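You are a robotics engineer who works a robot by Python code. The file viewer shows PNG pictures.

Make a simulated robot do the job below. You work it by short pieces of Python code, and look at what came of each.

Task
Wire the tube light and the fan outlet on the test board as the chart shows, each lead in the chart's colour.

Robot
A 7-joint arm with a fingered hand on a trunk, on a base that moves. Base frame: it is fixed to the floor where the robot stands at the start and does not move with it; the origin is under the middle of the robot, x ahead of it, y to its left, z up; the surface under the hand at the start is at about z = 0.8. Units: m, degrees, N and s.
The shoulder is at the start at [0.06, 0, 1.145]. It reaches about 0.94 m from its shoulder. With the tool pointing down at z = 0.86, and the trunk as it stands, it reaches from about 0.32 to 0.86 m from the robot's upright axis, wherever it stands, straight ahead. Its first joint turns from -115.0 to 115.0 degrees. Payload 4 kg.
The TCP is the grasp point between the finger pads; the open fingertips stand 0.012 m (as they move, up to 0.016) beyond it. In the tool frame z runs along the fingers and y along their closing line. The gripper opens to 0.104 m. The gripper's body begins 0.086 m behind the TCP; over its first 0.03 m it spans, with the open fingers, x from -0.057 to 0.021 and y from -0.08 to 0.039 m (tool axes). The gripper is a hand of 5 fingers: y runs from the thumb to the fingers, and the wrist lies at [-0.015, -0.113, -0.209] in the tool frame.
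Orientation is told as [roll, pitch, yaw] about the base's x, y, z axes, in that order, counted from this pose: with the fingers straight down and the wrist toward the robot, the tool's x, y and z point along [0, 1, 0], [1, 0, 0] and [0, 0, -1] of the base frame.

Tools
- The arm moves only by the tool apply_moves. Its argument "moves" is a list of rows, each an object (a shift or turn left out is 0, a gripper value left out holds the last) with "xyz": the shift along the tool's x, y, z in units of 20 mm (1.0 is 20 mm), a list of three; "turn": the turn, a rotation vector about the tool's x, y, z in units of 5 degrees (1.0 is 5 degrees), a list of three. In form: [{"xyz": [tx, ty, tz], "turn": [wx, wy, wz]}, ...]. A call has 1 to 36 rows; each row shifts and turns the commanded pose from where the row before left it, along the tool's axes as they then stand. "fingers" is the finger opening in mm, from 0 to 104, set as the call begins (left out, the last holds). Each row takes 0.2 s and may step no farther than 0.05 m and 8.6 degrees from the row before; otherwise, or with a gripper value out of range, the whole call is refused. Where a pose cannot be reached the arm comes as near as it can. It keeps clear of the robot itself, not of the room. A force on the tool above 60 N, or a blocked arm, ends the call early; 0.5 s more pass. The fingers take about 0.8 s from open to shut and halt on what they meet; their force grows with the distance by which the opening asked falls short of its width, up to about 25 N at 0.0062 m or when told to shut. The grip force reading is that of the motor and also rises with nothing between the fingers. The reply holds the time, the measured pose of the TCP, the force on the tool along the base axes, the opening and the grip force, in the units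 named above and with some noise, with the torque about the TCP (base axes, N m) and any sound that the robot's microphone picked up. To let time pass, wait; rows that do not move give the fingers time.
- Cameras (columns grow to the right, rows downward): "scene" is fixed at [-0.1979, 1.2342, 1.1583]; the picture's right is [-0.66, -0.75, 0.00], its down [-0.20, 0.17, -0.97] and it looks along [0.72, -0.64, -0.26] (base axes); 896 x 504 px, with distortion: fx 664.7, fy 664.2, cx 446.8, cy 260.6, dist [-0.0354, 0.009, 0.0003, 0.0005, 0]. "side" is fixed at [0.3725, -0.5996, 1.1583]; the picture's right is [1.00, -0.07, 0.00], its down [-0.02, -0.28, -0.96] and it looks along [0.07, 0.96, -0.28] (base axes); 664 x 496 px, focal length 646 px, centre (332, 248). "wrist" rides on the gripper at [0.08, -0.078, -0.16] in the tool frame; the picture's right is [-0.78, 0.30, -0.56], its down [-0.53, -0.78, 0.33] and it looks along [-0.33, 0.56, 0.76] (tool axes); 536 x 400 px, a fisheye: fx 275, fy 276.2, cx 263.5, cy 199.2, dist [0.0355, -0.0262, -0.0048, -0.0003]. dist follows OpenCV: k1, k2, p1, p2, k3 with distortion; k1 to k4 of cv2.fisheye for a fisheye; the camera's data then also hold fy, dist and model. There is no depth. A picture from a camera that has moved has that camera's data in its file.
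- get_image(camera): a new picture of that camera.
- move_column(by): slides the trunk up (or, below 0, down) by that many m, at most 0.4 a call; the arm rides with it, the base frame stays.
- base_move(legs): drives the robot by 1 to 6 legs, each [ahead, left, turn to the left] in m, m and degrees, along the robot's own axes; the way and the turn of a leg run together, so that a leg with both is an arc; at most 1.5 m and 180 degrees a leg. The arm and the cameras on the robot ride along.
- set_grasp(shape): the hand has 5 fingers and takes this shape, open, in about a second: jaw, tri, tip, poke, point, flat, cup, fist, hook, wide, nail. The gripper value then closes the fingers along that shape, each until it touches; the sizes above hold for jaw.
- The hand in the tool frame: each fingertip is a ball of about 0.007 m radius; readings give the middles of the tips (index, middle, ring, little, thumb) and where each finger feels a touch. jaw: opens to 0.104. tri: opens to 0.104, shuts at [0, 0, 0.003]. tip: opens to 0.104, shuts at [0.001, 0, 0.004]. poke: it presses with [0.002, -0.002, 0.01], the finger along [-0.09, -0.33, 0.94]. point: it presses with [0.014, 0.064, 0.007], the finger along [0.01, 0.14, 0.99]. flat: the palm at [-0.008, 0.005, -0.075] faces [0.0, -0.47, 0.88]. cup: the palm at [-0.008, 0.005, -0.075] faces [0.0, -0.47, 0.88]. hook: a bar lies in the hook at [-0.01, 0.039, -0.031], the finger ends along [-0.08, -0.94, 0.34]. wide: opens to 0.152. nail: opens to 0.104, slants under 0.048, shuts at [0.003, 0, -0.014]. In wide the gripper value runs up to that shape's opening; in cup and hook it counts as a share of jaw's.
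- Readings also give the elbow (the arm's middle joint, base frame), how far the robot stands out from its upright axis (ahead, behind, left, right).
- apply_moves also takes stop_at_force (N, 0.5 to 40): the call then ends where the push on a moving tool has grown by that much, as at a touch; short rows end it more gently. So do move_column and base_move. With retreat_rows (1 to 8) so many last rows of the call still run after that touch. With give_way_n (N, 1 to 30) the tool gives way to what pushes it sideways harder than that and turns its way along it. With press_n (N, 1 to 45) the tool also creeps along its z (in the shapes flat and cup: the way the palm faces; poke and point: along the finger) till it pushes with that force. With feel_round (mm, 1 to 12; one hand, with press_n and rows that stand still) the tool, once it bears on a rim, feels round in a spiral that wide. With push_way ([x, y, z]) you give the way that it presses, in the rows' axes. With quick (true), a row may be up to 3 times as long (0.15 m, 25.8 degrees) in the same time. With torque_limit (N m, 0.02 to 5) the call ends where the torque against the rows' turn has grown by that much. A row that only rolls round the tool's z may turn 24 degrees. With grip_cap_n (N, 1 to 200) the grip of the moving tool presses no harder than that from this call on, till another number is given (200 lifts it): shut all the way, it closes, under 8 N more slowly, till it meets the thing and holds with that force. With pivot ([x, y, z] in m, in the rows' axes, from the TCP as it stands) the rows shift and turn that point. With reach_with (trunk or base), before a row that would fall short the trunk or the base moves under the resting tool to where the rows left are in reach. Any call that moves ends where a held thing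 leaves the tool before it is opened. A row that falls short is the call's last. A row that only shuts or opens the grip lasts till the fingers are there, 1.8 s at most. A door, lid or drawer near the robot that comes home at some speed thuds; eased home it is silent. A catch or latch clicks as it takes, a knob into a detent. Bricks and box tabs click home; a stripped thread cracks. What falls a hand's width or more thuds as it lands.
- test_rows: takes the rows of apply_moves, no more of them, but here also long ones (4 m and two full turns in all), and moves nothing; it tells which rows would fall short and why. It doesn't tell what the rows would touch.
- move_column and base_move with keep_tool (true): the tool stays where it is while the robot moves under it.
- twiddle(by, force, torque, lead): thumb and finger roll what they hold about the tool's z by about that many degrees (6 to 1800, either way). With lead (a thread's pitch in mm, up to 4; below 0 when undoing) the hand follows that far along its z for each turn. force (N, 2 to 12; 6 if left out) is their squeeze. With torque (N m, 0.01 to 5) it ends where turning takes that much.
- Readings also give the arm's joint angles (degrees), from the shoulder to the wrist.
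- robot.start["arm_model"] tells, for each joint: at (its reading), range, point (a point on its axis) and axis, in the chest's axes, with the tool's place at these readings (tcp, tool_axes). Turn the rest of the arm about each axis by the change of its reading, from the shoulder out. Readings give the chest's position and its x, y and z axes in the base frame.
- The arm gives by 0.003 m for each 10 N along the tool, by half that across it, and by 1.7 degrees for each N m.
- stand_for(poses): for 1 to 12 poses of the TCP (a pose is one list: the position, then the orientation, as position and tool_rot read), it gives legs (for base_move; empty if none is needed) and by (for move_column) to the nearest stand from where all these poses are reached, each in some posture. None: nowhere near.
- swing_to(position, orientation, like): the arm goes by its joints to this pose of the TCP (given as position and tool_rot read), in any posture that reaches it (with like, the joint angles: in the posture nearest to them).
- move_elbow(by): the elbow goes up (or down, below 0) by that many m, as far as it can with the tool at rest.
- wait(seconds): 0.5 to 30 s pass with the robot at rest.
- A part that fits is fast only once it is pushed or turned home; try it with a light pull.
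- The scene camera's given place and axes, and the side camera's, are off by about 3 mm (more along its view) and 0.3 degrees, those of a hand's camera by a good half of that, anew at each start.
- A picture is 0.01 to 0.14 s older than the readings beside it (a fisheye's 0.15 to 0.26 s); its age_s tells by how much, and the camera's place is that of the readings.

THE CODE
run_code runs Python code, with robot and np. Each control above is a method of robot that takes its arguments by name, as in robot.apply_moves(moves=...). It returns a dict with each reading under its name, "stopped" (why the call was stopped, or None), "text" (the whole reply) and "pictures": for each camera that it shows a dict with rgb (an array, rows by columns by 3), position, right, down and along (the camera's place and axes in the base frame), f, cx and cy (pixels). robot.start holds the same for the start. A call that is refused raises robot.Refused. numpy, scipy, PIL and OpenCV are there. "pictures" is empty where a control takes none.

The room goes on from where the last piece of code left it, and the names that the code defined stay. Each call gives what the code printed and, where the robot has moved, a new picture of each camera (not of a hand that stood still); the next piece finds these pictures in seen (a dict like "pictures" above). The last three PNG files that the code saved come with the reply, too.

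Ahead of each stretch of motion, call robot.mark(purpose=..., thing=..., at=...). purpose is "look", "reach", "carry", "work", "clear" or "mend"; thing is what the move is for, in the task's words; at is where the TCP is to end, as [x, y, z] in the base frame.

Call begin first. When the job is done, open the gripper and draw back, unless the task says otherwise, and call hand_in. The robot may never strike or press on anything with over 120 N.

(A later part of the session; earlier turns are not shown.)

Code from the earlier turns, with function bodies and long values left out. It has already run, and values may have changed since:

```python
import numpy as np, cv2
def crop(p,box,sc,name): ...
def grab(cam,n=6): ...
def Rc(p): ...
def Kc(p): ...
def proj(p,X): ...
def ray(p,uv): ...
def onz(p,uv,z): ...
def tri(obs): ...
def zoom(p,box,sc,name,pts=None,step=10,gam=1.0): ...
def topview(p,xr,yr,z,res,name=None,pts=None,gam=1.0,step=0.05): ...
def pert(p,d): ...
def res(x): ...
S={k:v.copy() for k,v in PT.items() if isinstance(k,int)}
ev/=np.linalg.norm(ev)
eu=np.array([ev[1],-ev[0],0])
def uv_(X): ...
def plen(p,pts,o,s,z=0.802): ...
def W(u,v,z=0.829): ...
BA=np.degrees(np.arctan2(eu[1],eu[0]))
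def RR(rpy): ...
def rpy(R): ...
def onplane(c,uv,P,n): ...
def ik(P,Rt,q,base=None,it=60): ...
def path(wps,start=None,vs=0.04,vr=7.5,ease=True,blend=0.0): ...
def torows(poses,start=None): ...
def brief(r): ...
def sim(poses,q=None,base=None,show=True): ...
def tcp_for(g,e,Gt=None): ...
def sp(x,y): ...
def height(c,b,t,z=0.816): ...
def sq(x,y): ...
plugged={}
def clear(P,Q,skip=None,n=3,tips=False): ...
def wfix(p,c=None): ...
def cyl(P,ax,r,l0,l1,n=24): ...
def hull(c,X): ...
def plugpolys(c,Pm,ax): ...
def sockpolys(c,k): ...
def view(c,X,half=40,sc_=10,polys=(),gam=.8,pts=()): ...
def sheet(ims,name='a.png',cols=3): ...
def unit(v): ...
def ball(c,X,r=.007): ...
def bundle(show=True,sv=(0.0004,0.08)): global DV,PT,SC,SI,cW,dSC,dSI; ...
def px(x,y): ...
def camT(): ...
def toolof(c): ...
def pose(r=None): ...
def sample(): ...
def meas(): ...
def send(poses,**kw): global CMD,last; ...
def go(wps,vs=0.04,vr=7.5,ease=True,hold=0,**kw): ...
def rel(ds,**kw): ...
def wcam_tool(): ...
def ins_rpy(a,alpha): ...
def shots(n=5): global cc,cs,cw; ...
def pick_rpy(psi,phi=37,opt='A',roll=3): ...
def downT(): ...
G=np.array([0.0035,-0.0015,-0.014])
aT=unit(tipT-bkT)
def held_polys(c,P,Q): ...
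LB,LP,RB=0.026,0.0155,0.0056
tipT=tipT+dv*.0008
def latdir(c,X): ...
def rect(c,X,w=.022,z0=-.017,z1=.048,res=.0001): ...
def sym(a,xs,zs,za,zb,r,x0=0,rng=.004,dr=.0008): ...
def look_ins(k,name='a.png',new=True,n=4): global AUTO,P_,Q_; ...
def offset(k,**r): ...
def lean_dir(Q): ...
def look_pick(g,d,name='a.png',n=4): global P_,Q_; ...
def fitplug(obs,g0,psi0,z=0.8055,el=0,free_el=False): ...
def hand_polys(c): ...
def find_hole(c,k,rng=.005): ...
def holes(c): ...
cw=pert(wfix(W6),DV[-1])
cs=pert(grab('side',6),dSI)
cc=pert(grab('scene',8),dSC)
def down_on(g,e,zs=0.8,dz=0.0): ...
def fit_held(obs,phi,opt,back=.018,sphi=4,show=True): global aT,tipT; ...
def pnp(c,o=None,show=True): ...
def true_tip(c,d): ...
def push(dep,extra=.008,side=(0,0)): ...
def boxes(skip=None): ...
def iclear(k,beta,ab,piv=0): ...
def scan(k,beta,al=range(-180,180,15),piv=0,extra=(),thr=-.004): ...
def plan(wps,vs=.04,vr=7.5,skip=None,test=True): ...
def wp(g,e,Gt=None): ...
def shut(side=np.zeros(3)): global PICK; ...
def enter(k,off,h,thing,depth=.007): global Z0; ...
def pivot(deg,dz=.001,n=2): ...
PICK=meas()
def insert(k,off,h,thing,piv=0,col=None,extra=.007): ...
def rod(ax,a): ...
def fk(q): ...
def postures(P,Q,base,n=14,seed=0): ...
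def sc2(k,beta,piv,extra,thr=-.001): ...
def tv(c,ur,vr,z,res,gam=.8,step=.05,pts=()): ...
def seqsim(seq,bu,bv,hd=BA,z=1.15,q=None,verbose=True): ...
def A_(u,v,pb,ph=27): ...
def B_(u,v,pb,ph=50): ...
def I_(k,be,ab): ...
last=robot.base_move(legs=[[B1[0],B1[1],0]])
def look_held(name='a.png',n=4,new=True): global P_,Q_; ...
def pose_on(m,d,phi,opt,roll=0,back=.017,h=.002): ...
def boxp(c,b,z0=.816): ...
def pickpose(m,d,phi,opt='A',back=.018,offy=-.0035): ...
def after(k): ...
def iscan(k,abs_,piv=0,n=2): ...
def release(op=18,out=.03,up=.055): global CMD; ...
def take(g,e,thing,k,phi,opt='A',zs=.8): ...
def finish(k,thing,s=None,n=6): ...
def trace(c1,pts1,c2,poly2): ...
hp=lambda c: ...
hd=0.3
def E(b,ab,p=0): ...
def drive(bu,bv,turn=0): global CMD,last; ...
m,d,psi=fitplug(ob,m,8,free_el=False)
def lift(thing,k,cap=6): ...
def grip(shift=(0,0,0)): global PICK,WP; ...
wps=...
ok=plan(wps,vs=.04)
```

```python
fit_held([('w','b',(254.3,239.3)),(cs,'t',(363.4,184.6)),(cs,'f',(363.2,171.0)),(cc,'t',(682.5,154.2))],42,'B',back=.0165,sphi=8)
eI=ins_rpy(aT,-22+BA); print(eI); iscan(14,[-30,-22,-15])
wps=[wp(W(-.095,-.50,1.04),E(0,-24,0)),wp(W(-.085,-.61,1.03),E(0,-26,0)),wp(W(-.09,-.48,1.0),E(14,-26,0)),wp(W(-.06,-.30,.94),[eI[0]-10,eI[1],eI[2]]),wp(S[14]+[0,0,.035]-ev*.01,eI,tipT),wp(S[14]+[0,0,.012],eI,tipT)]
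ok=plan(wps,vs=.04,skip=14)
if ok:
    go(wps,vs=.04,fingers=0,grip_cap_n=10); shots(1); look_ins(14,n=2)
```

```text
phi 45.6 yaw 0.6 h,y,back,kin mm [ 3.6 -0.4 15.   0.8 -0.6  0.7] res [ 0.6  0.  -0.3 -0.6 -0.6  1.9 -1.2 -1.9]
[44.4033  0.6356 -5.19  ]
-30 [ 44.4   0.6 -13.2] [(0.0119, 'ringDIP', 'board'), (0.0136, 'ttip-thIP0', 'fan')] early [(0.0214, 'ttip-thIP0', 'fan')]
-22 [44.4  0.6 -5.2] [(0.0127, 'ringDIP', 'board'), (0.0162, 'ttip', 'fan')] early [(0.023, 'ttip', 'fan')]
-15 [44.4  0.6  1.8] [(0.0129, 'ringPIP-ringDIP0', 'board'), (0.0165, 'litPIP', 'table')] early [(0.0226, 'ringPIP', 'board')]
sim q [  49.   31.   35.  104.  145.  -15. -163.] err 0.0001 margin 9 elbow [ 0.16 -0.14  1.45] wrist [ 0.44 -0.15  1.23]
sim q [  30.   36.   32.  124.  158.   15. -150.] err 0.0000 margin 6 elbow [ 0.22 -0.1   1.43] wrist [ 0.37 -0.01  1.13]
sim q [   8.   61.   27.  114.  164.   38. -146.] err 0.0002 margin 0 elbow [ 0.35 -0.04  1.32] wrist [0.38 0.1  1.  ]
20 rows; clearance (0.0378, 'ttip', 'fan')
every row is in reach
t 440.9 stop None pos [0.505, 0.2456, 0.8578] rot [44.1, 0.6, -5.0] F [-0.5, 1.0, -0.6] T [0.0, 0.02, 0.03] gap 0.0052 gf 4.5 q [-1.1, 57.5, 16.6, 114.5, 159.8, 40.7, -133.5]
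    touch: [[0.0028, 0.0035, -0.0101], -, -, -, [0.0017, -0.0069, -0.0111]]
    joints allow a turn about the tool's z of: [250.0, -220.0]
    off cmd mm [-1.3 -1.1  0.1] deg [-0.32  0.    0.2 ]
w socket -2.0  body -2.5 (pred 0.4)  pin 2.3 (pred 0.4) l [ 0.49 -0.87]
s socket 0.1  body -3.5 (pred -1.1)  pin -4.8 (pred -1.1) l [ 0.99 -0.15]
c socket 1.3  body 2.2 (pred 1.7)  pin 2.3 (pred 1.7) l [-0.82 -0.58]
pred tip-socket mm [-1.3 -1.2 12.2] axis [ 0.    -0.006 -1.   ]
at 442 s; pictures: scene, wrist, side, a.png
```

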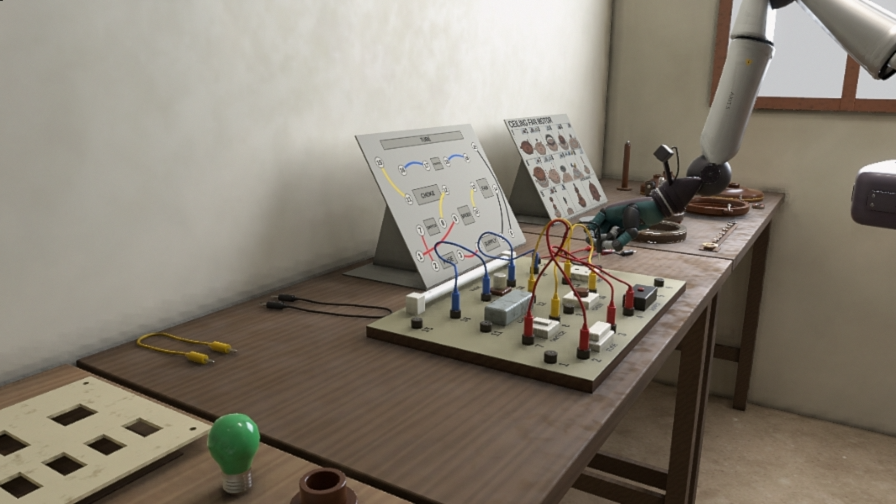

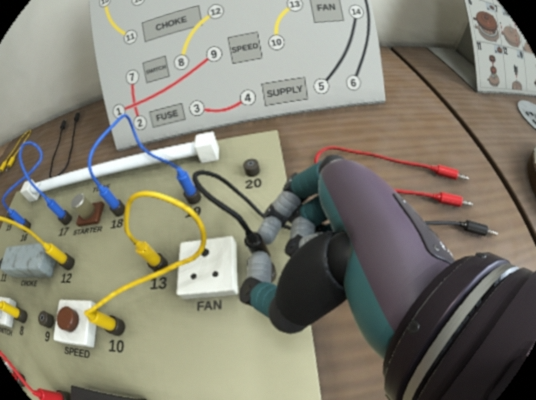

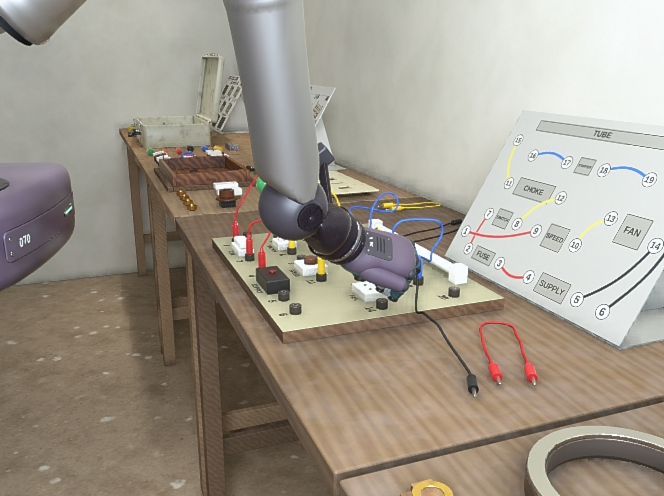

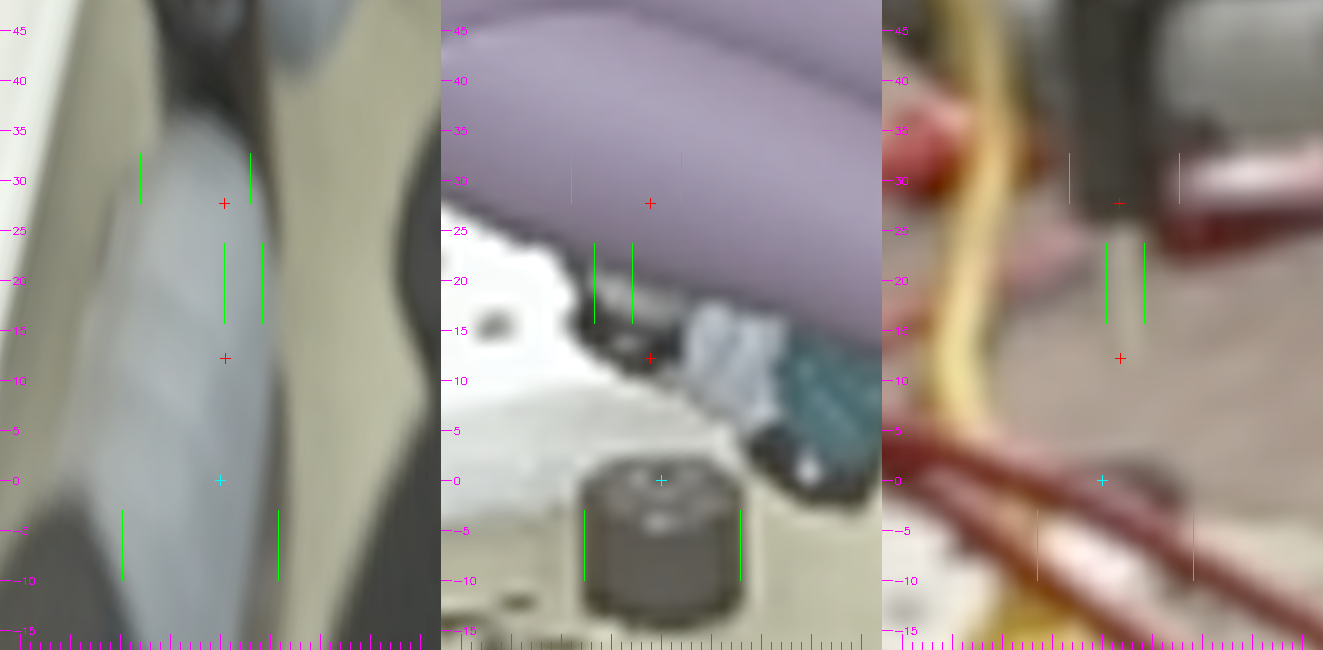

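```python
dep=enter(14,np.array([-.0012,-.0019,0]),.011,'black plug into socket 14')
if dep>.004:
    ok=push(min(dep+.001,.008),.008,side=(-.0001,-.0014))
    if ok: plugged[14]='black'; print('SNAP')
after(14)
```

```text
t 444.2 stop None pos [0.5073, 0.249, 0.841] rot [44.1, 0.6, -5.1] F [-1.6, -1.5, 2.8] T [0.0, 0.02, 0.01] gap 0.0052 gf 10.4 q [-1.4, 60.5, 16.6, 112.7, 160.2, 41.6, -134.7]
    touch: [[0.0046, 0.0055, -0.0087], -, -, -, [0.002, -0.0066, -0.0073]]
    joints allow a turn about the tool's z of: [250.0, -210.0]
    off cmd mm [ 0.2 -0.2  1. ] deg [-0.16  0.01 -0.01]
depth mm 6.2
t 447.1 stop stopped in row 11: the held thing left the tool; the commanded pose is now the measured one pos [0.5055, 0.2478, 0.8244] rot [44.2, 0.2, -5.1] F [-1.0, -1.7, 5.0] T [0.01, -0.01, 0.01] gap 0.0 gf 6.5 q [-1.8, 63.3, 15.8, 111.4, 159.6, 43.5, -134.9]
    joints allow a turn about the tool's z of: [240.0, -120.0]
    stopped in row 11: the held thing left the tool; the commanded pose is now the measured one
depth mm 22.4
: 0.0
grasp_force: 6.5
shape: nail
fingertips: [[0.0046, 0.0049, -0.0134], [-0.0099, -0.0043, -0.0485], [-0.0247, -0.0073, -0.0555], [-0.0362, -0.0082, -0.0623], [0.0024, -0.0049, -0.0161]]
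at 448 s; pictures: scene, wrist, side, a.png
```

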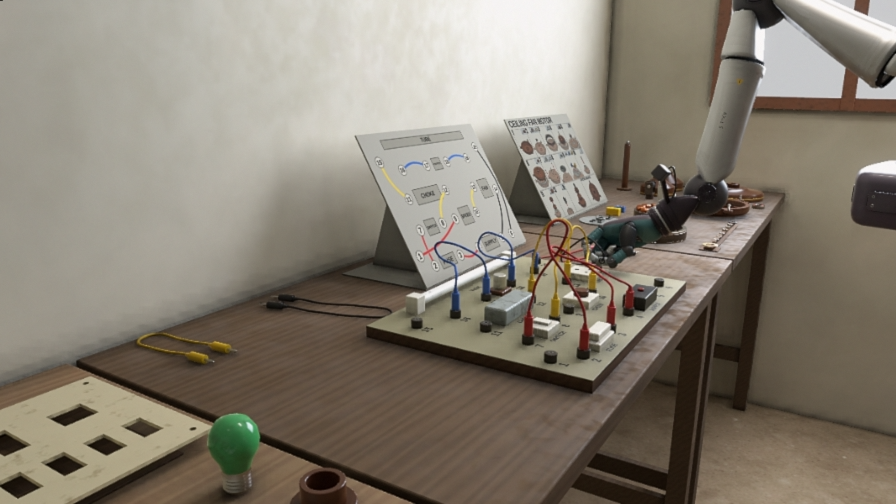

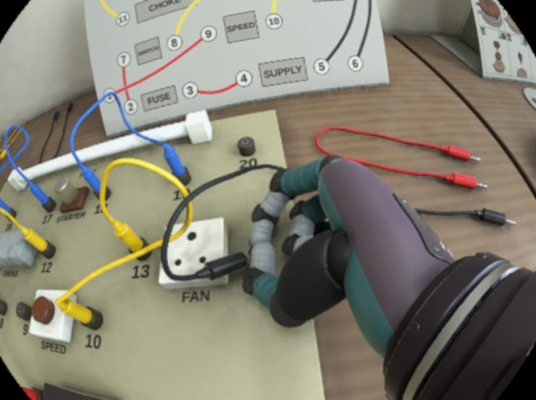

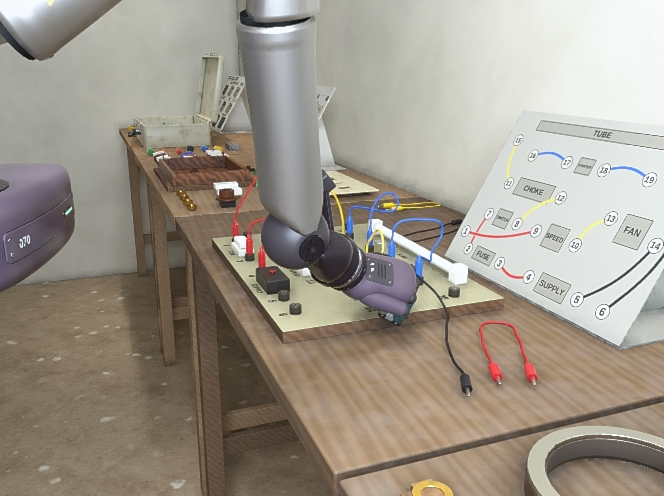

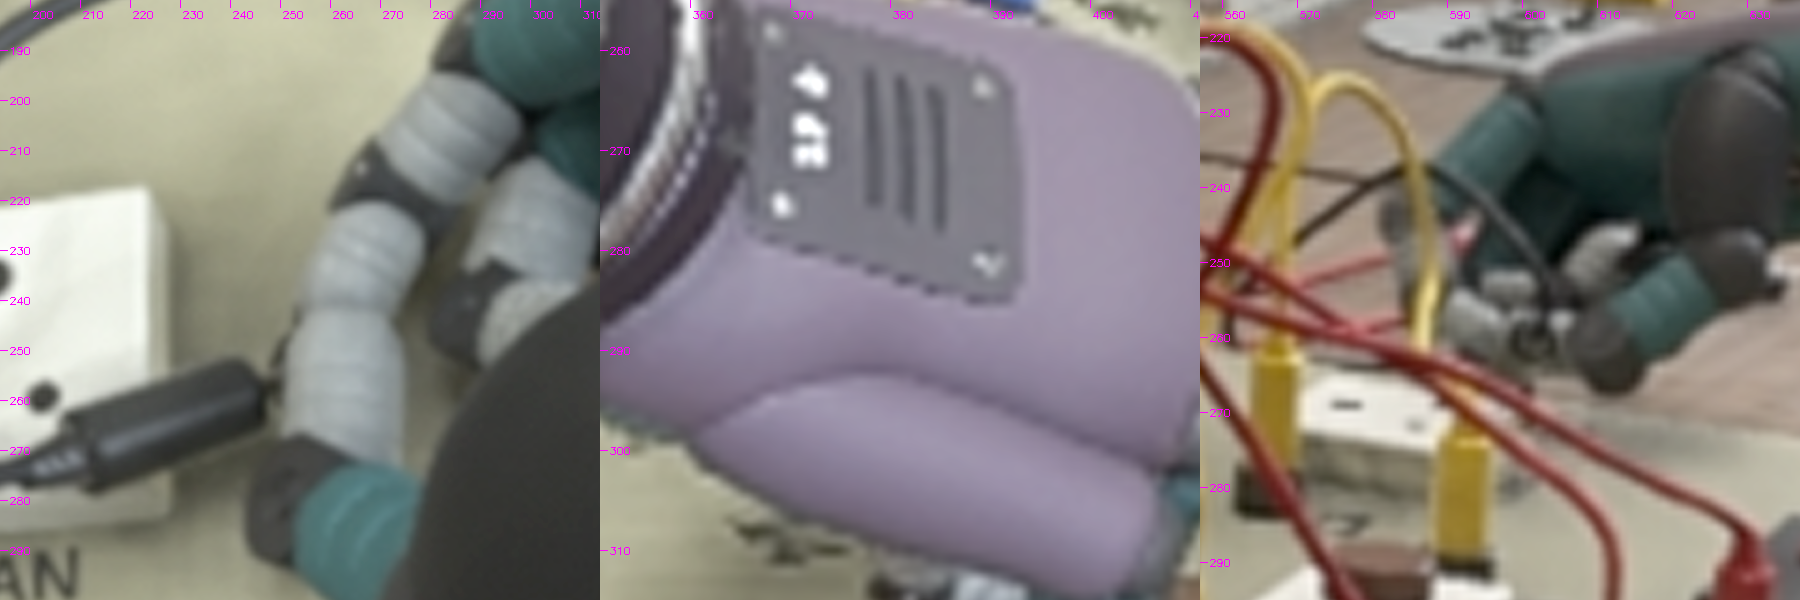

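```python
shots(3); P_,Q_=meas()
ob=[(cw,'f',(244.5,257.2)),(cw,'b',(209.5,271.5)),(cw,'e',(196,274.5)),(cc,'b',(601,260.3))]
m,d,psi=fitplug(ob,W(-.02,-.19,0),-80,z=.84,el=30,free_el=True)
print('tip',uv_(m+d*(LB/2+LP)),(m+d*(LB/2+LP))[2],'socket',uv_(S[14]))
sheet([view(cw,m,40,8,plugpolys(cw,m,d)+sockpolys(cw,S[14]) if False else plugpolys(cw,m,d),pts=[proj(cw,S[14])[0]]),view(cc,m,25,12.8,plugpolys(cc,m,d),pts=[proj(cc,S[14])[0]]),view(cs,m,45,7)],'a.png')
print(last['text'])
```

```text
mid [0.4884 0.2601 0.8424] [-0.0258 -0.1892] psi -44.7 el 23.6 res [ 0.1  0.4 -0.2 -0.8  0.2  0.9 -0.6 -0.4  0.1 -0.2]
tip [-0.0134 -0.2121] 0.830972921889265 socket [-0.0151 -0.2089]
t: 447.1
position: [0.5055, 0.2478, 0.8244]
tool_rot: [44.2, 0.2, -5.1]
wrist_force: [-1.0, -1.7, 5.0]
wrist_torque: [0.01, -0.01, 0.01]
finger_gap: 0.0
grasp_force: 6.5
shape: nail
fingertips: [[0.0046, 0.0049, -0.0134], [-0.0099, -0.0043, -0.0485], [-0.0247, -0.0073, -0.0555], [-0.0362, -0.0082, -0.0623], [0.0024, -0.0049, -0.0161]]
joint angles: [-1.8, 63.3, 15.8, 111.4, 159.6, 43.5, -134.9]
elbow: [0.3549, 0.0093, 1.3024]
joints allow a turn about the tool's z of: [240.0, -120.0]
trunk travel left (down, up): [-0.726, 0.264]
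robot x, y, heading: [-0.0202, 0.0001, 0.3]
stands out: [0.573, 0.276, 0.276, 0.276]
chest position: [-0.0146, 0.0003, 1.146]
chest axes: [[1.0, 0.0063, -0.0013], [-0.0063, 1.0, -0.0006], [0.0012, 0.0006, 1.0]]
stopped in row 11: the held thing left the tool; the commanded pose is now the measured one
at 452 s; pictures: a.png
```

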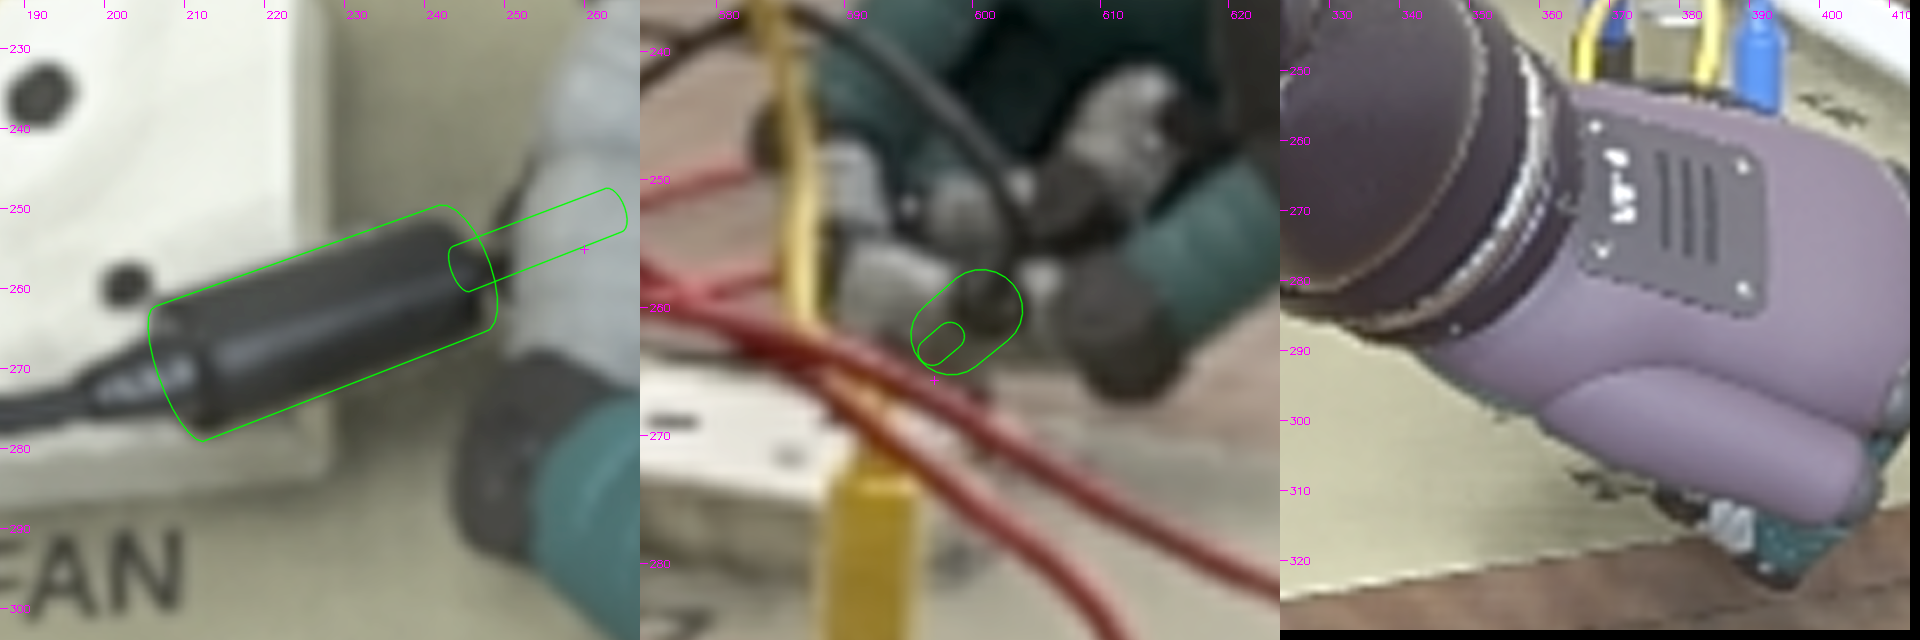

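```python
CMD=list(meas())
robot.mark(purpose='mend',thing='black plug that slipped at socket 14',at=list(CMD[0]+[0,0,.07]-ev*.06-eu*.025))
rel([[0,0,.004],[0,0,.008],[0,0,.013]-ev*.006-eu*.003,[0,0,.02]-ev*.022-eu*.01,[0,0,.018]-ev*.022-eu*.009,[0,0,.007]-ev*.01-eu*.003],grip_cap_n=5)
shots(1); shots(3); P_,Q_=meas()
sheet([view(cw,W(-.02,-.18,.835),60,5.3),view(cc,W(-.02,-.18,.835),35,9),view(cs,W(-.02,-.18,.835),45,7)],'a.png')
```

```text
t 457.7 stop None pos [0.499, 0.1854, 0.893] rot [44.3, 0.5, -5.2] F [0.4, -0.5, 0.2] T [0.0, 0.01, -0.03] gap 0.0 gf 5.3 q [9.4, 50.3, 17.1, 120.2, 147.4, 38.7, -127.8]
    joints allow a turn about the tool's z of: [350.0, -220.0]
    off cmd mm [-0.8  1.8 -2. ] deg [ 0.04  0.19 -0.09]
at 459 s; pictures: scene, wrist, side, a.png
```

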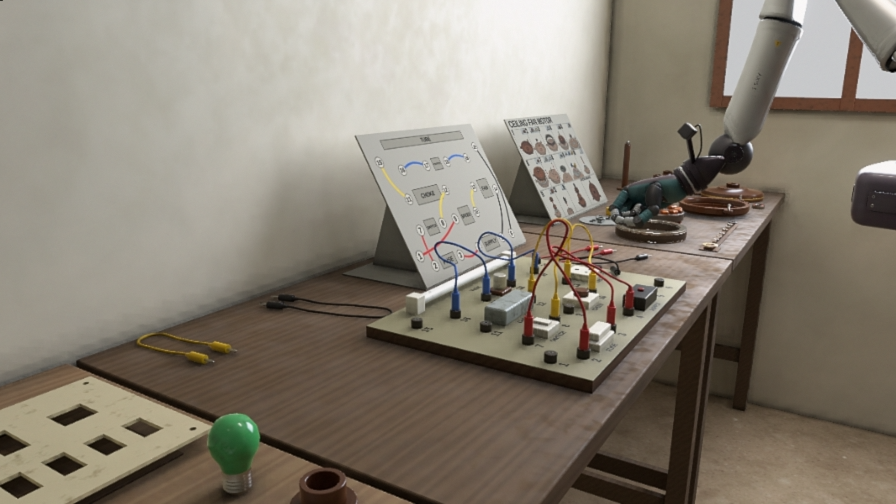

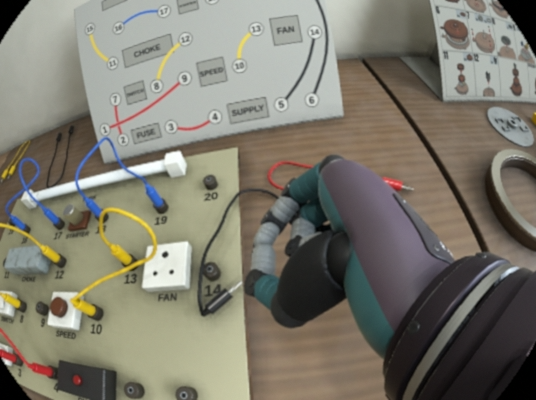

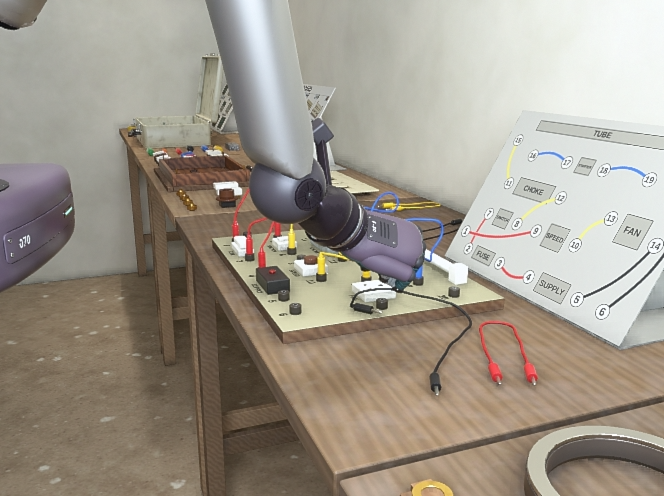

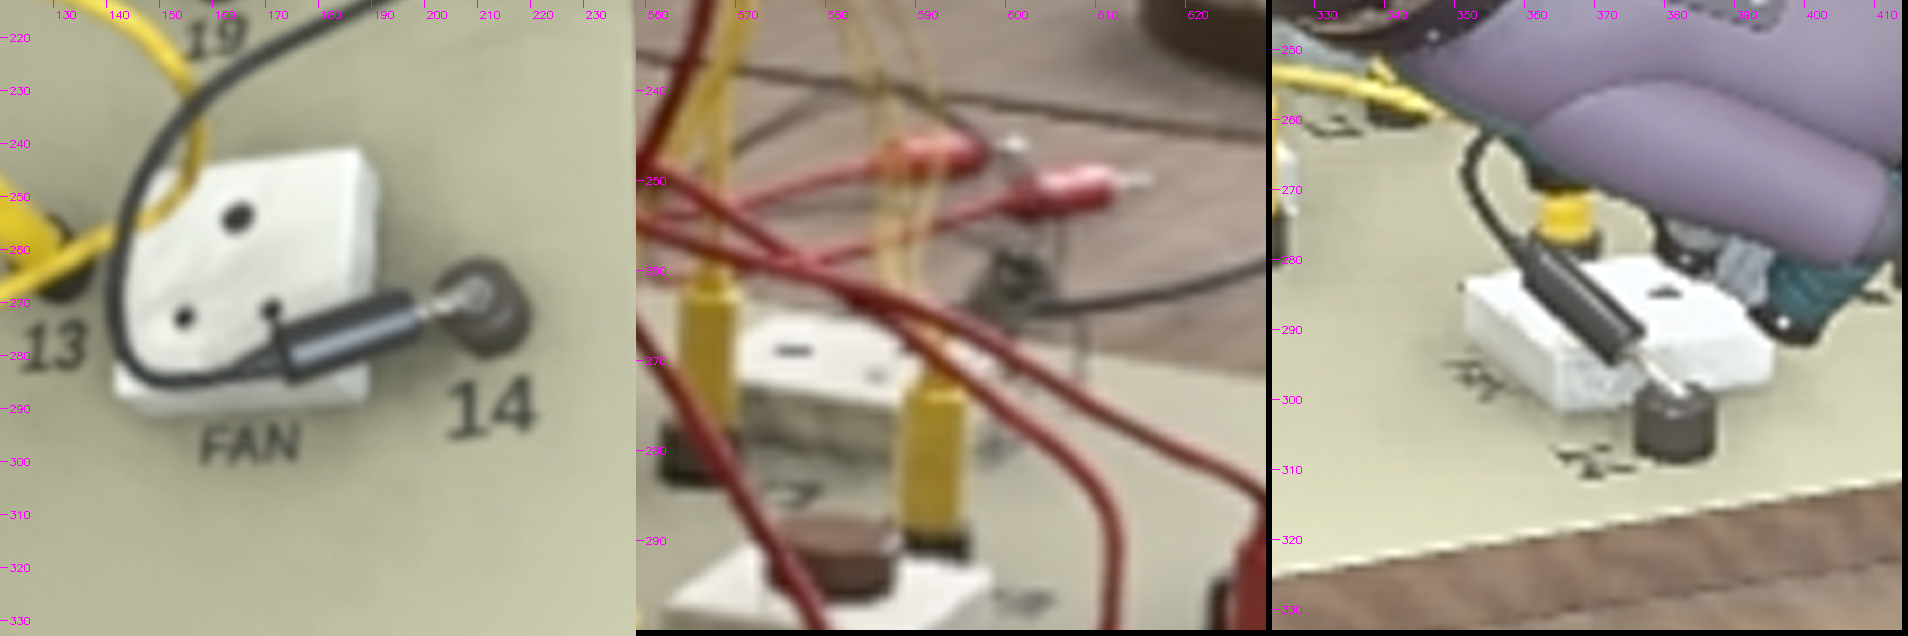

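```python
shots(3); P_,Q_=meas()
sheet([view(cw,W(-.04,-.22,.82),40,8),view(cs,W(-.04,-.22,.82),30,10.6),view(cs,W(-.04,-.40,.805),25,12.8)],'a.png')
sheet([tv(cw,(-.2,.15),(-.3,-.05),.821,.0004),tv(cs,(-.2,.15),(-.5,-.15),.805,.0004)],'b.png')
```

```text
at 461 s; pictures: a.png, b.png
```

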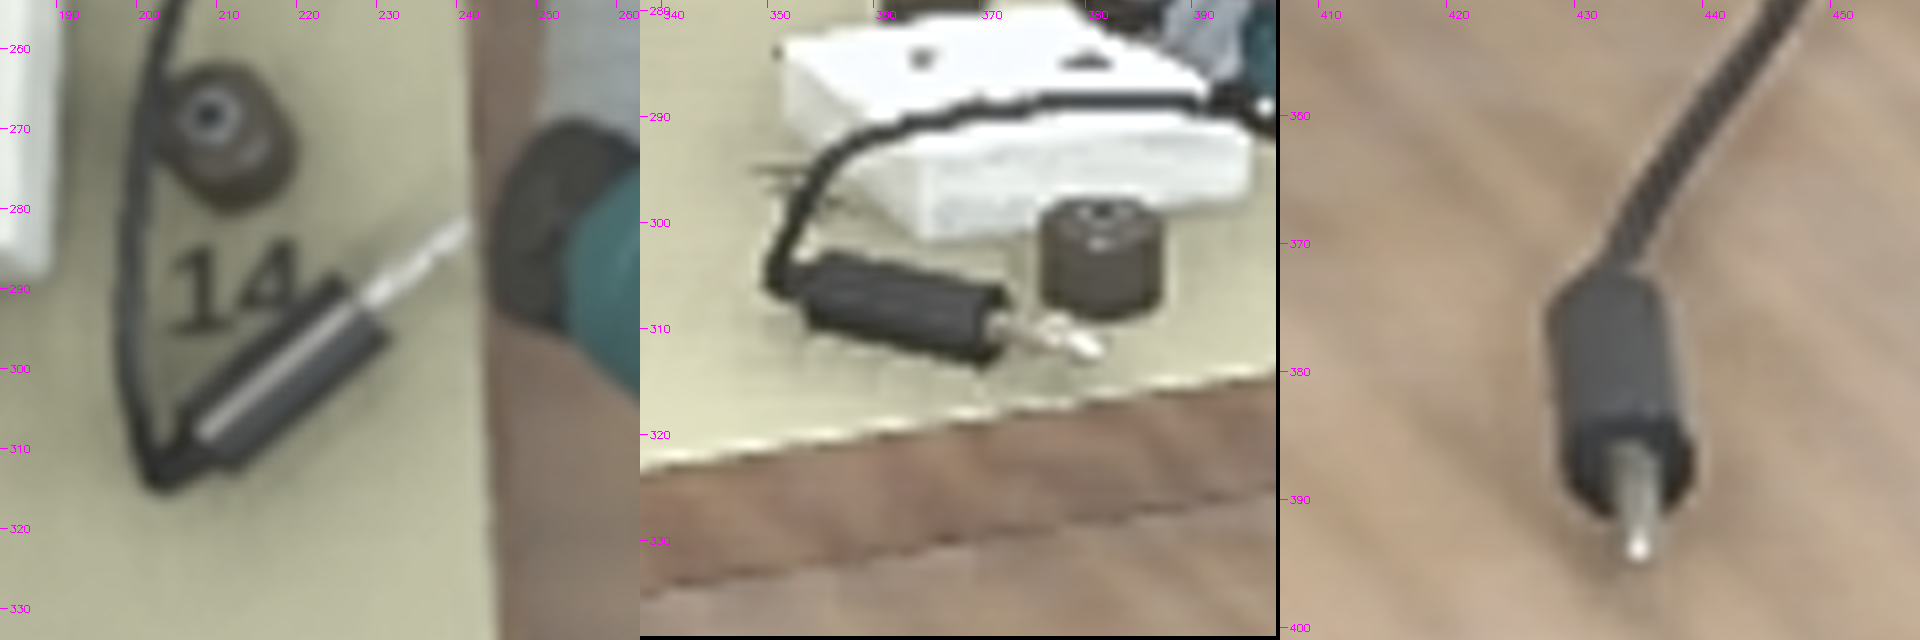

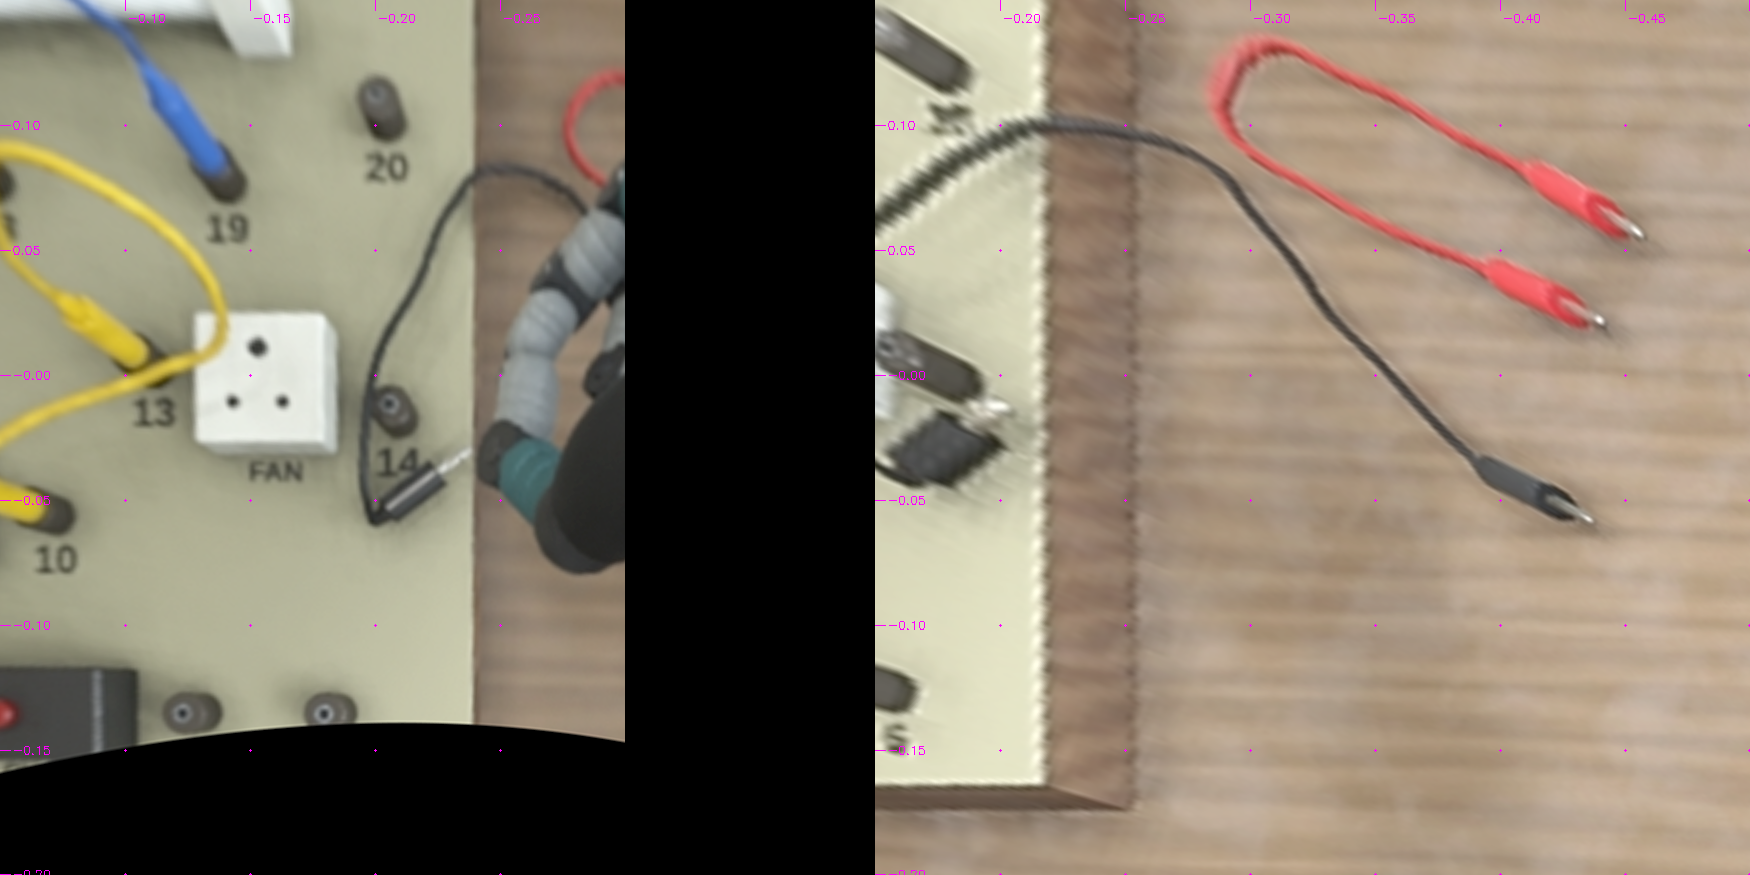

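```python
m,d,psi=fitplug([(cs,'t',(435.1,393.8)),(cs,'f',(434.4,387.3)),(cs,'b',(432.4,375.6)),(cc,'m',(641.5,257.5))],W(-.045,-.41,0),-100)
g,e=pickpose(m,d,27,'A',offy=0); print(g,e,clear(tcp_for(g,e),RR(e)))
qa=np.array(last['joint angles']); b_=W(-.586,-.293,0); base=(b_[0],b_[1],.3,1.146)
pb=psi-BA
for nm,gg,ee in (('pick',g,e),('14',)+I_(14,-63,155),('14',)+I_(14,-63,170),('5',)+I_(5,-63,165)):
    print(nm,ee)
    for o in postures(tcp_for(gg,ee),RR(ee),base,n=24)[:24:4]: print('  ',round(o[0]),o[1].round(0),np.round(uv_(o[2]),2),o[2][2].round(2))
for ab in (pb-90,pb+270):
    print('via',ab)
    qb=seqsim([('mid',W(-.05,-.36,.95),E(20,(ab-22)/2)),('pick',g,E(27,ab)),('tow',W(-.06,-.66,.98),E(10,ab)),('back',W(-.06,-.4,.96),E(-35,ab)),('14',)+I_(14,-63,ab+4),('pick2',W(-.005,-.42,.8085),E(27,ab+20)),('5',)+I_(5,-63,ab+14)],-.586,-.293,hd=hd,q=qa)
```

```text
mid [0.5342 0.0446 0.8048] [-0.0443 -0.4087] psi -98.8 el 0.2 res [ 0.4 -0.3 -0.3 -1.3  0.5 -0.1  1.8 -1.8 -1.8  0.4]
[0.535  0.0495 0.8078] [27, 0, np.float64(171.1695055708708)] [(0.0007, 'ttip', 'table'), (0.0798, 'litMCP', 'board'), (0.1008, 'litMCP', 's14')]
pick [27, 0, np.float64(171.1695055708708)]
   15 [  -7.   86.   14.   40.  -19.  100. -143.] [-0.18 -0.37] 1.17
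   11 [  -0.   90.   37.   40.  -41.  104. -136.] [-0.19 -0.41] 1.15
   8 [   3.   92.   48.   40.  -51.  107. -133.] [-0.2  -0.43] 1.13
   5 [   5.   95.   58.   40.  -60.  110. -131.] [-0.21 -0.44] 1.12
   0 [ -21.   87.  -25.   40. -164. -100.   23.] [-0.18 -0.28] 1.16
14 [-63, 0, np.float64(171.8100339967501)]
   30 [  -3.   75.    6.   67. -128.  -85.  -37.] [-0.2  -0.39] 1.24
   23 [ -12.   75.   -9.   67. -115.  -92.  -41.] [-0.19 -0.34] 1.24
   16 [-19.  77. -22.  67.  76.  99. 136.] [-0.19 -0.3 ] 1.22
   6 [  14.   82.   37.   67. -158.  -74.  -22.] [-0.23 -0.49] 1.2
   2 [ -31.   85.  -45.   67.  -82. -113.  -45.] [-0.19 -0.22] 1.18
   0 [  29.  107.   83.   67.  -33.   77. -172.] [-0.29 -0.55] 1.04
14 [-63, 0, np.float64(186.8100339967501)]
   19 [  3.  84.  26.  52.  24.  93. 153.] [-0.2  -0.43] 1.18
   14 [  18.  116.  104.   52.  128. -101.    7.] [-0.27 -0.49] 0.99
   9 [ 18. 102.  76.  52. 155. -93.  -4.] [-0.25 -0.5 ] 1.07
   6 [-19.  83. -23.  52.  69. 109. 137.] [-0.18 -0.29] 1.19
5 [-63, 0, np.float64(181.8100339967501)]
   35 [ -2.  69.  18.  90.  43.  70. 137.] [-0.21 -0.39] 1.27
   27 [  8.  73.  31.  90.  30.  64. 145.] [-0.22 -0.45] 1.25
   22 [-31.  69. -20.  90.  73.  93. 122.] [-0.21 -0.23] 1.27
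   11 [ 30. 102.  71.  90. 153. -64.   6.] [-0.3  -0.56] 1.08
   0 [-50.  82. -47.  90.  95. 115. 120.] [-0.24 -0.12] 1.2
   0 [  15.   79.   42.   90. -164.  -61.  -25.] [-0.24 -0.49] 1.22
via -205.64052842587927
mid [-56.  51. -39.  99. 164. -47. -37.] margin 0 err 0.008 elbow [-0.32 -0.14] 1.37
pick [  -9.   86.   10.   39.  164. -100.   36.] margin 0 err 0.000 elbow [-0.18 -0.36] 1.17
tow [  15.   78.    4.   20.  164. -115.   -3.] margin 0 err 0.020 elbow [-0.24 -0.49] 1.22
back [ 36.  73.  59.  70. 164. -91.  12.] margin 0 err 0.000 elbow [-0.33 -0.58] 1.25
14 [ 24.  98.  69.  63. 164. -77.  -3.] margin 0 err 0.000 elbow [-0.27 -0.54] 1.1
pick2 [  -6.   91.   31.   34.  132. -104.   25.] margin 1 err 0.000 elbow [-0.19 -0.37] 1.14
5 [ 27.  98.  66.  87. 159. -65.  -0.] margin 5 err 0.000 elbow [-0.28 -0.55] 1.1
via 154.35947157412073
mid [ 11.  54.  12.  78.  31.  68. -96.] margin 27 err 0.000 elbow [-0.28 -0.44] 1.36
pick [ -10.   86.    7.   39.  -13.   99. -146.] margin 14 err 0.000 elbow [-0.18 -0.35] 1.17
tow [  20.   80.   36.   20.  -45.  115. -172.] margin 0 err 0.049 elbow [-0.25 -0.52] 1.21
back [  36.   73.   59.   70.  -16.   91. -168.] margin 0 err 0.022 elbow [-0.33 -0.58] 1.25
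14 [  27.  110.   87.   63.  -37.   82. -172.] margin 0 err 0.000 elbow [-0.29 -0.54] 1.03
pick2 [  -1.   95.   52.   34.  -68.  109. -151.] margin 3 err 0.000 elbow [-0.19 -0.4 ] 1.12
5 [  31.  113.   82.   87.  -42.   74. -166.] margin 6 err 0.000 elbow [-0.31 -0.55] 1.02
at 461 s; pictures: none, as the robot has not moved
```

```python
ab=pb+270
def seqR(ab): return [('mid',W(-.05,-.36,.95),E(20,(ab-22)/2)),('pick',g,E(27,ab)),('tow',W(-.08,-.66,.98),E(5,ab)),('back',W(-.06,-.4,.96),E(-35,ab)),('14',)+I_(14,-63,ab+4),('pick2',W(-.005,-.42,.8085),E(27,ab+15)),('5',)+I_(5,-63,ab+10),('R1',W(.038,-.406,.8085),E(27,ab))]
for bu in (-.51,-.55):
    for bv in (-.3,-.42,-.52,-.6):
        seqsim(seqR(ab),bu,bv,hd=hd,q=qa,verbose=False)
        seqsim(seqR(ab-360),bu,bv,hd=hd,q=qa,verbose=False)
```

```text
(-0.51, -0.3, 1.15) mid m27 | pick m29 | tow m0 | back m0 | 14 m0 | pick2 m3 | 5 m6 | R1 m8
(-0.51, -0.3, 1.15) mid m0 ERR0.010 | pick m0 | tow m0 | back m0 | 14 m0 | pick2 m1 | 5 m6 | R1 m5
(-0.51, -0.42, 1.15) mid m25 | pick m30 | tow m1 | back m0 | 14 m0 | pick2 m4 | 5 m6 | R1 m10
(-0.51, -0.42, 1.15) mid m0 ERR0.015 | pick m0 | tow m0 | back m0 | 14 m0 | pick2 m2 | 5 m6 | R1 m5
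(-0.51, -0.52, 1.15) mid m23 | pick m27 | tow m10 | back m0 | 14 m0 | pick2 m4 | 5 m5 | R1 m7
(-0.51, -0.52, 1.15) mid m0 ERR0.018 | pick m0 | tow m0 | back m0 | 14 m1 | pick2 m4 | 5 m6 | R1 m4
(-0.51, -0.6, 1.15) mid m22 | pick m23 | tow m17 | back m2 | 14 m0 | pick2 m5 | 5 m4 | R1 m0 ERR0.066
(-0.51, -0.6, 1.15) mid m0 ERR0.021 | pick m0 | tow m0 | back m0 | 14 m1 | pick2 m4 | 5 m6 | R1 m0 ERR0.068
(-0.55, -0.3, 1.15) mid m27 | pick m22 | tow m0 | back m1 | 14 m0 | pick2 m3 | 5 m7 | R1 m0 ERR0.028
(-0.55, -0.3, 1.15) mid m0 ERR0.009 | pick m0 | tow m0 | back m0 | 14 m0 | pick2 m1 | 5 m5 | R1 m0 ERR0.025
(-0.55, -0.42, 1.15) mid m25 | pick m22 | tow m2 | back m0 | 14 m0 | pick2 m4 | 5 m6 | R1 m0 ERR0.041
(-0.55, -0.42, 1.15) mid m0 ERR0.013 | pick m0 | tow m0 | back m0 | 14 m0 | pick2 m1 | 5 m5 | R1 m0 ERR0.039
(-0.55, -0.52, 1.15) mid m23 | pick m19 | tow m11 | back m0 | 14 m0 | pick2 m4 | 5 m5 | R1 m0 ERR0.125
(-0.55, -0.52, 1.15) mid m0 ERR0.016 | pick m0 | tow m0 | back m0 | 14 m0 | pick2 m2 | 5 m6 | R1 m0 ERR0.125
(-0.55, -0.6, 1.15) mid m22 | pick m13 | tow m17 | back m3 | 14 m0 | pick2 m0 ERR0.026 | 5 m3 | R1 m0 ERR0.207
(-0.55, -0.6, 1.15) mid m0 ERR0.018 | pick m0 | tow m0 | back m0 | 14 m0 | pick2 m0 ERR0.027 | 5 m4 | R1 m0 ERR0.210
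at 461 s; pictures: none, as the robot has not moved
```

```python
def seqF(seq,bu,bv,qs,z=1.146,verbose=False):
    b=W(bu,bv,0); base=(b[0],b[1],hd,z); nm,g_,e_=seq[0]
    q,er,pts=ik(tcp_for(g_,e_),RR(e_),qs,base,it=200); print('  start',q.round(0),'err %.3f'%er,'elbow',np.round(uv_(pts[3]),2),pts[3][2].round(2))
    return seqsim(seq[1:],bu,bv,hd=hd,z=z,q=q,verbose=verbose)
sq_=seqR(ab)[1:]
for bu,bv in ((-.586,-.293),(-.52,-.3),(-.52,-.42),(-.52,-.52)):
    for qs in ((-25,80,-35,55,-140,-100,20),(-35,90,-60,55,-120,-100,20)):
        seqF(sq_,bu,bv,np.array(qs,float))
```

```text
start [ -25.   90.  -40.   40. -150. -102.   18.] err 0.000 elbow [-0.18 -0.26] 1.15
(-0.586, -0.293, 1.146) tow m1 | back m2 | 14 m14 | pick2 m9 | 5 m11 | R1 m0 ERR0.183
  start [ -30.   96.  -62.   40. -129. -107.   12.] err 0.000 elbow [-0.19 -0.23] 1.11
(-0.586, -0.293, 1.146) tow m0 ERR0.007 | back m0 | 14 m9 | pick2 m10 | 5 m13 | R1 m0 ERR0.194
  start [ -33.   83.  -40.   64. -150.  -90.   13.] err 0.000 elbow [-0.13 -0.22] 1.19
(-0.52, -0.3, 1.146) tow m6 | back m7 | 14 m19 | pick2 m10 | 5 m11 | R1 m10
  start [ -41.   93.  -62.   64. -129.  -98.    3.] err 0.000 elbow [-0.15 -0.17] 1.13
(-0.52, -0.3, 1.146) tow m7 | back m6 | 14 m7 | pick2 m12 | 5 m19 | R1 m6
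  start [ -43.   82.  -36.   62. -146.  -93.   24.] err 0.000 elbow [-0.15 -0.28] 1.2
(-0.52, -0.42, 1.146) tow m8 | back m10 | 14 m27 | pick2 m13 | 5 m15 | R1 m7
  start [ -52.   91.  -58.   62. -126. -102.   15.] err 0.000 elbow [-0.18 -0.24] 1.14
(-0.52, -0.42, 1.146) tow m11 | back m10 | 14 m13 | pick2 m14 | 5 m16 | R1 m4
  start [ -49.   83.  -33.   55. -142.  -96.   35.] err 0.000 elbow [-0.17 -0.35] 1.19
(-0.52, -0.52, 1.146) tow m10 | back m13 | 14 m33 | pick2 m15 | 5 m18 | R1 m1
  start [ -57.   91.  -55.   55. -122. -105.   27.] err 0.000 elbow [-0.2  -0.31] 1.14
(-0.52, -0.52, 1.146) tow m12 | back m12 | 14 m17 | pick2 m9 | 5 m11 | R1 m0 ERR0.003
at 461 s; pictures: none, as the robot has not moved
```

```python
g,e=pickpose(m,d,27,'A',offy=0)
robot.mark(purpose='mend',thing='black lead, free plug',at=list(tcp_for(g,e)))
drive(-.52,-.42)
g_=CMD[0]+CMD[1]@G; print(uv_(g_),g_[2],rpy(CMD[1]))
wps=[wp(W(.01,-.42,.96),E(0,-12)),wp(W(-.01,-.42,.97),E(-28,40)),wp(W(-.03,-.42,.95),E(-22,105)),wp(g+[0,0,.075],[10,0,e[2]-8]),wp(g+[0,0,.034],e)]
ok=plan(wps,vr=8)
```

```text
t 462.8 stop None pos [0.6005, 0.0822, 0.8932] rot [44.3, 0.6, -5.1] F [-0.1, -0.6, 0.5] T [-0.01, -0.03, 0.0] gap 0.0 gf 4.9 q [9.5, 50.3, 17.1, 120.1, 147.3, 38.6, -127.8]
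base [-0.5156 -0.4146] 0.7
[ 0.0257 -0.398 ] 0.9057157667584778 [44.2318  0.5207 -5.0695]
sim q [ -58.   34.  -41.  122.  153.   11. -160.] err 0.0002 margin 0 elbow [0.25 0.06 1.44] wrist [0.45 0.03 1.16]
sim q [ -15.   37.  -17.  109.   69.   59. -172.] err 0.0148 margin 0 elbow [ 0.35 -0.04  1.42] wrist [ 0.55 -0.09  1.14]
sim q [ -35.   72.  -19.   67.   18.   89. -148.] err 0.0010 margin 0 elbow [0.42 0.09 1.25] wrist [0.66 0.14 1.01]
33 rows; clearance (0.0347, 'ttip', 'table')
would fall short: row 23, 24, 25, 26 (row 23: joint 6, 7 at its end (1 is at the shoulder); short by 0.005 m and 7.0 degrees; another posture of the arm reaches the last pose; with reach_with the robot looks for a place from which the rows are in reach)
at 463 s; pictures: scene, wrist, side
```

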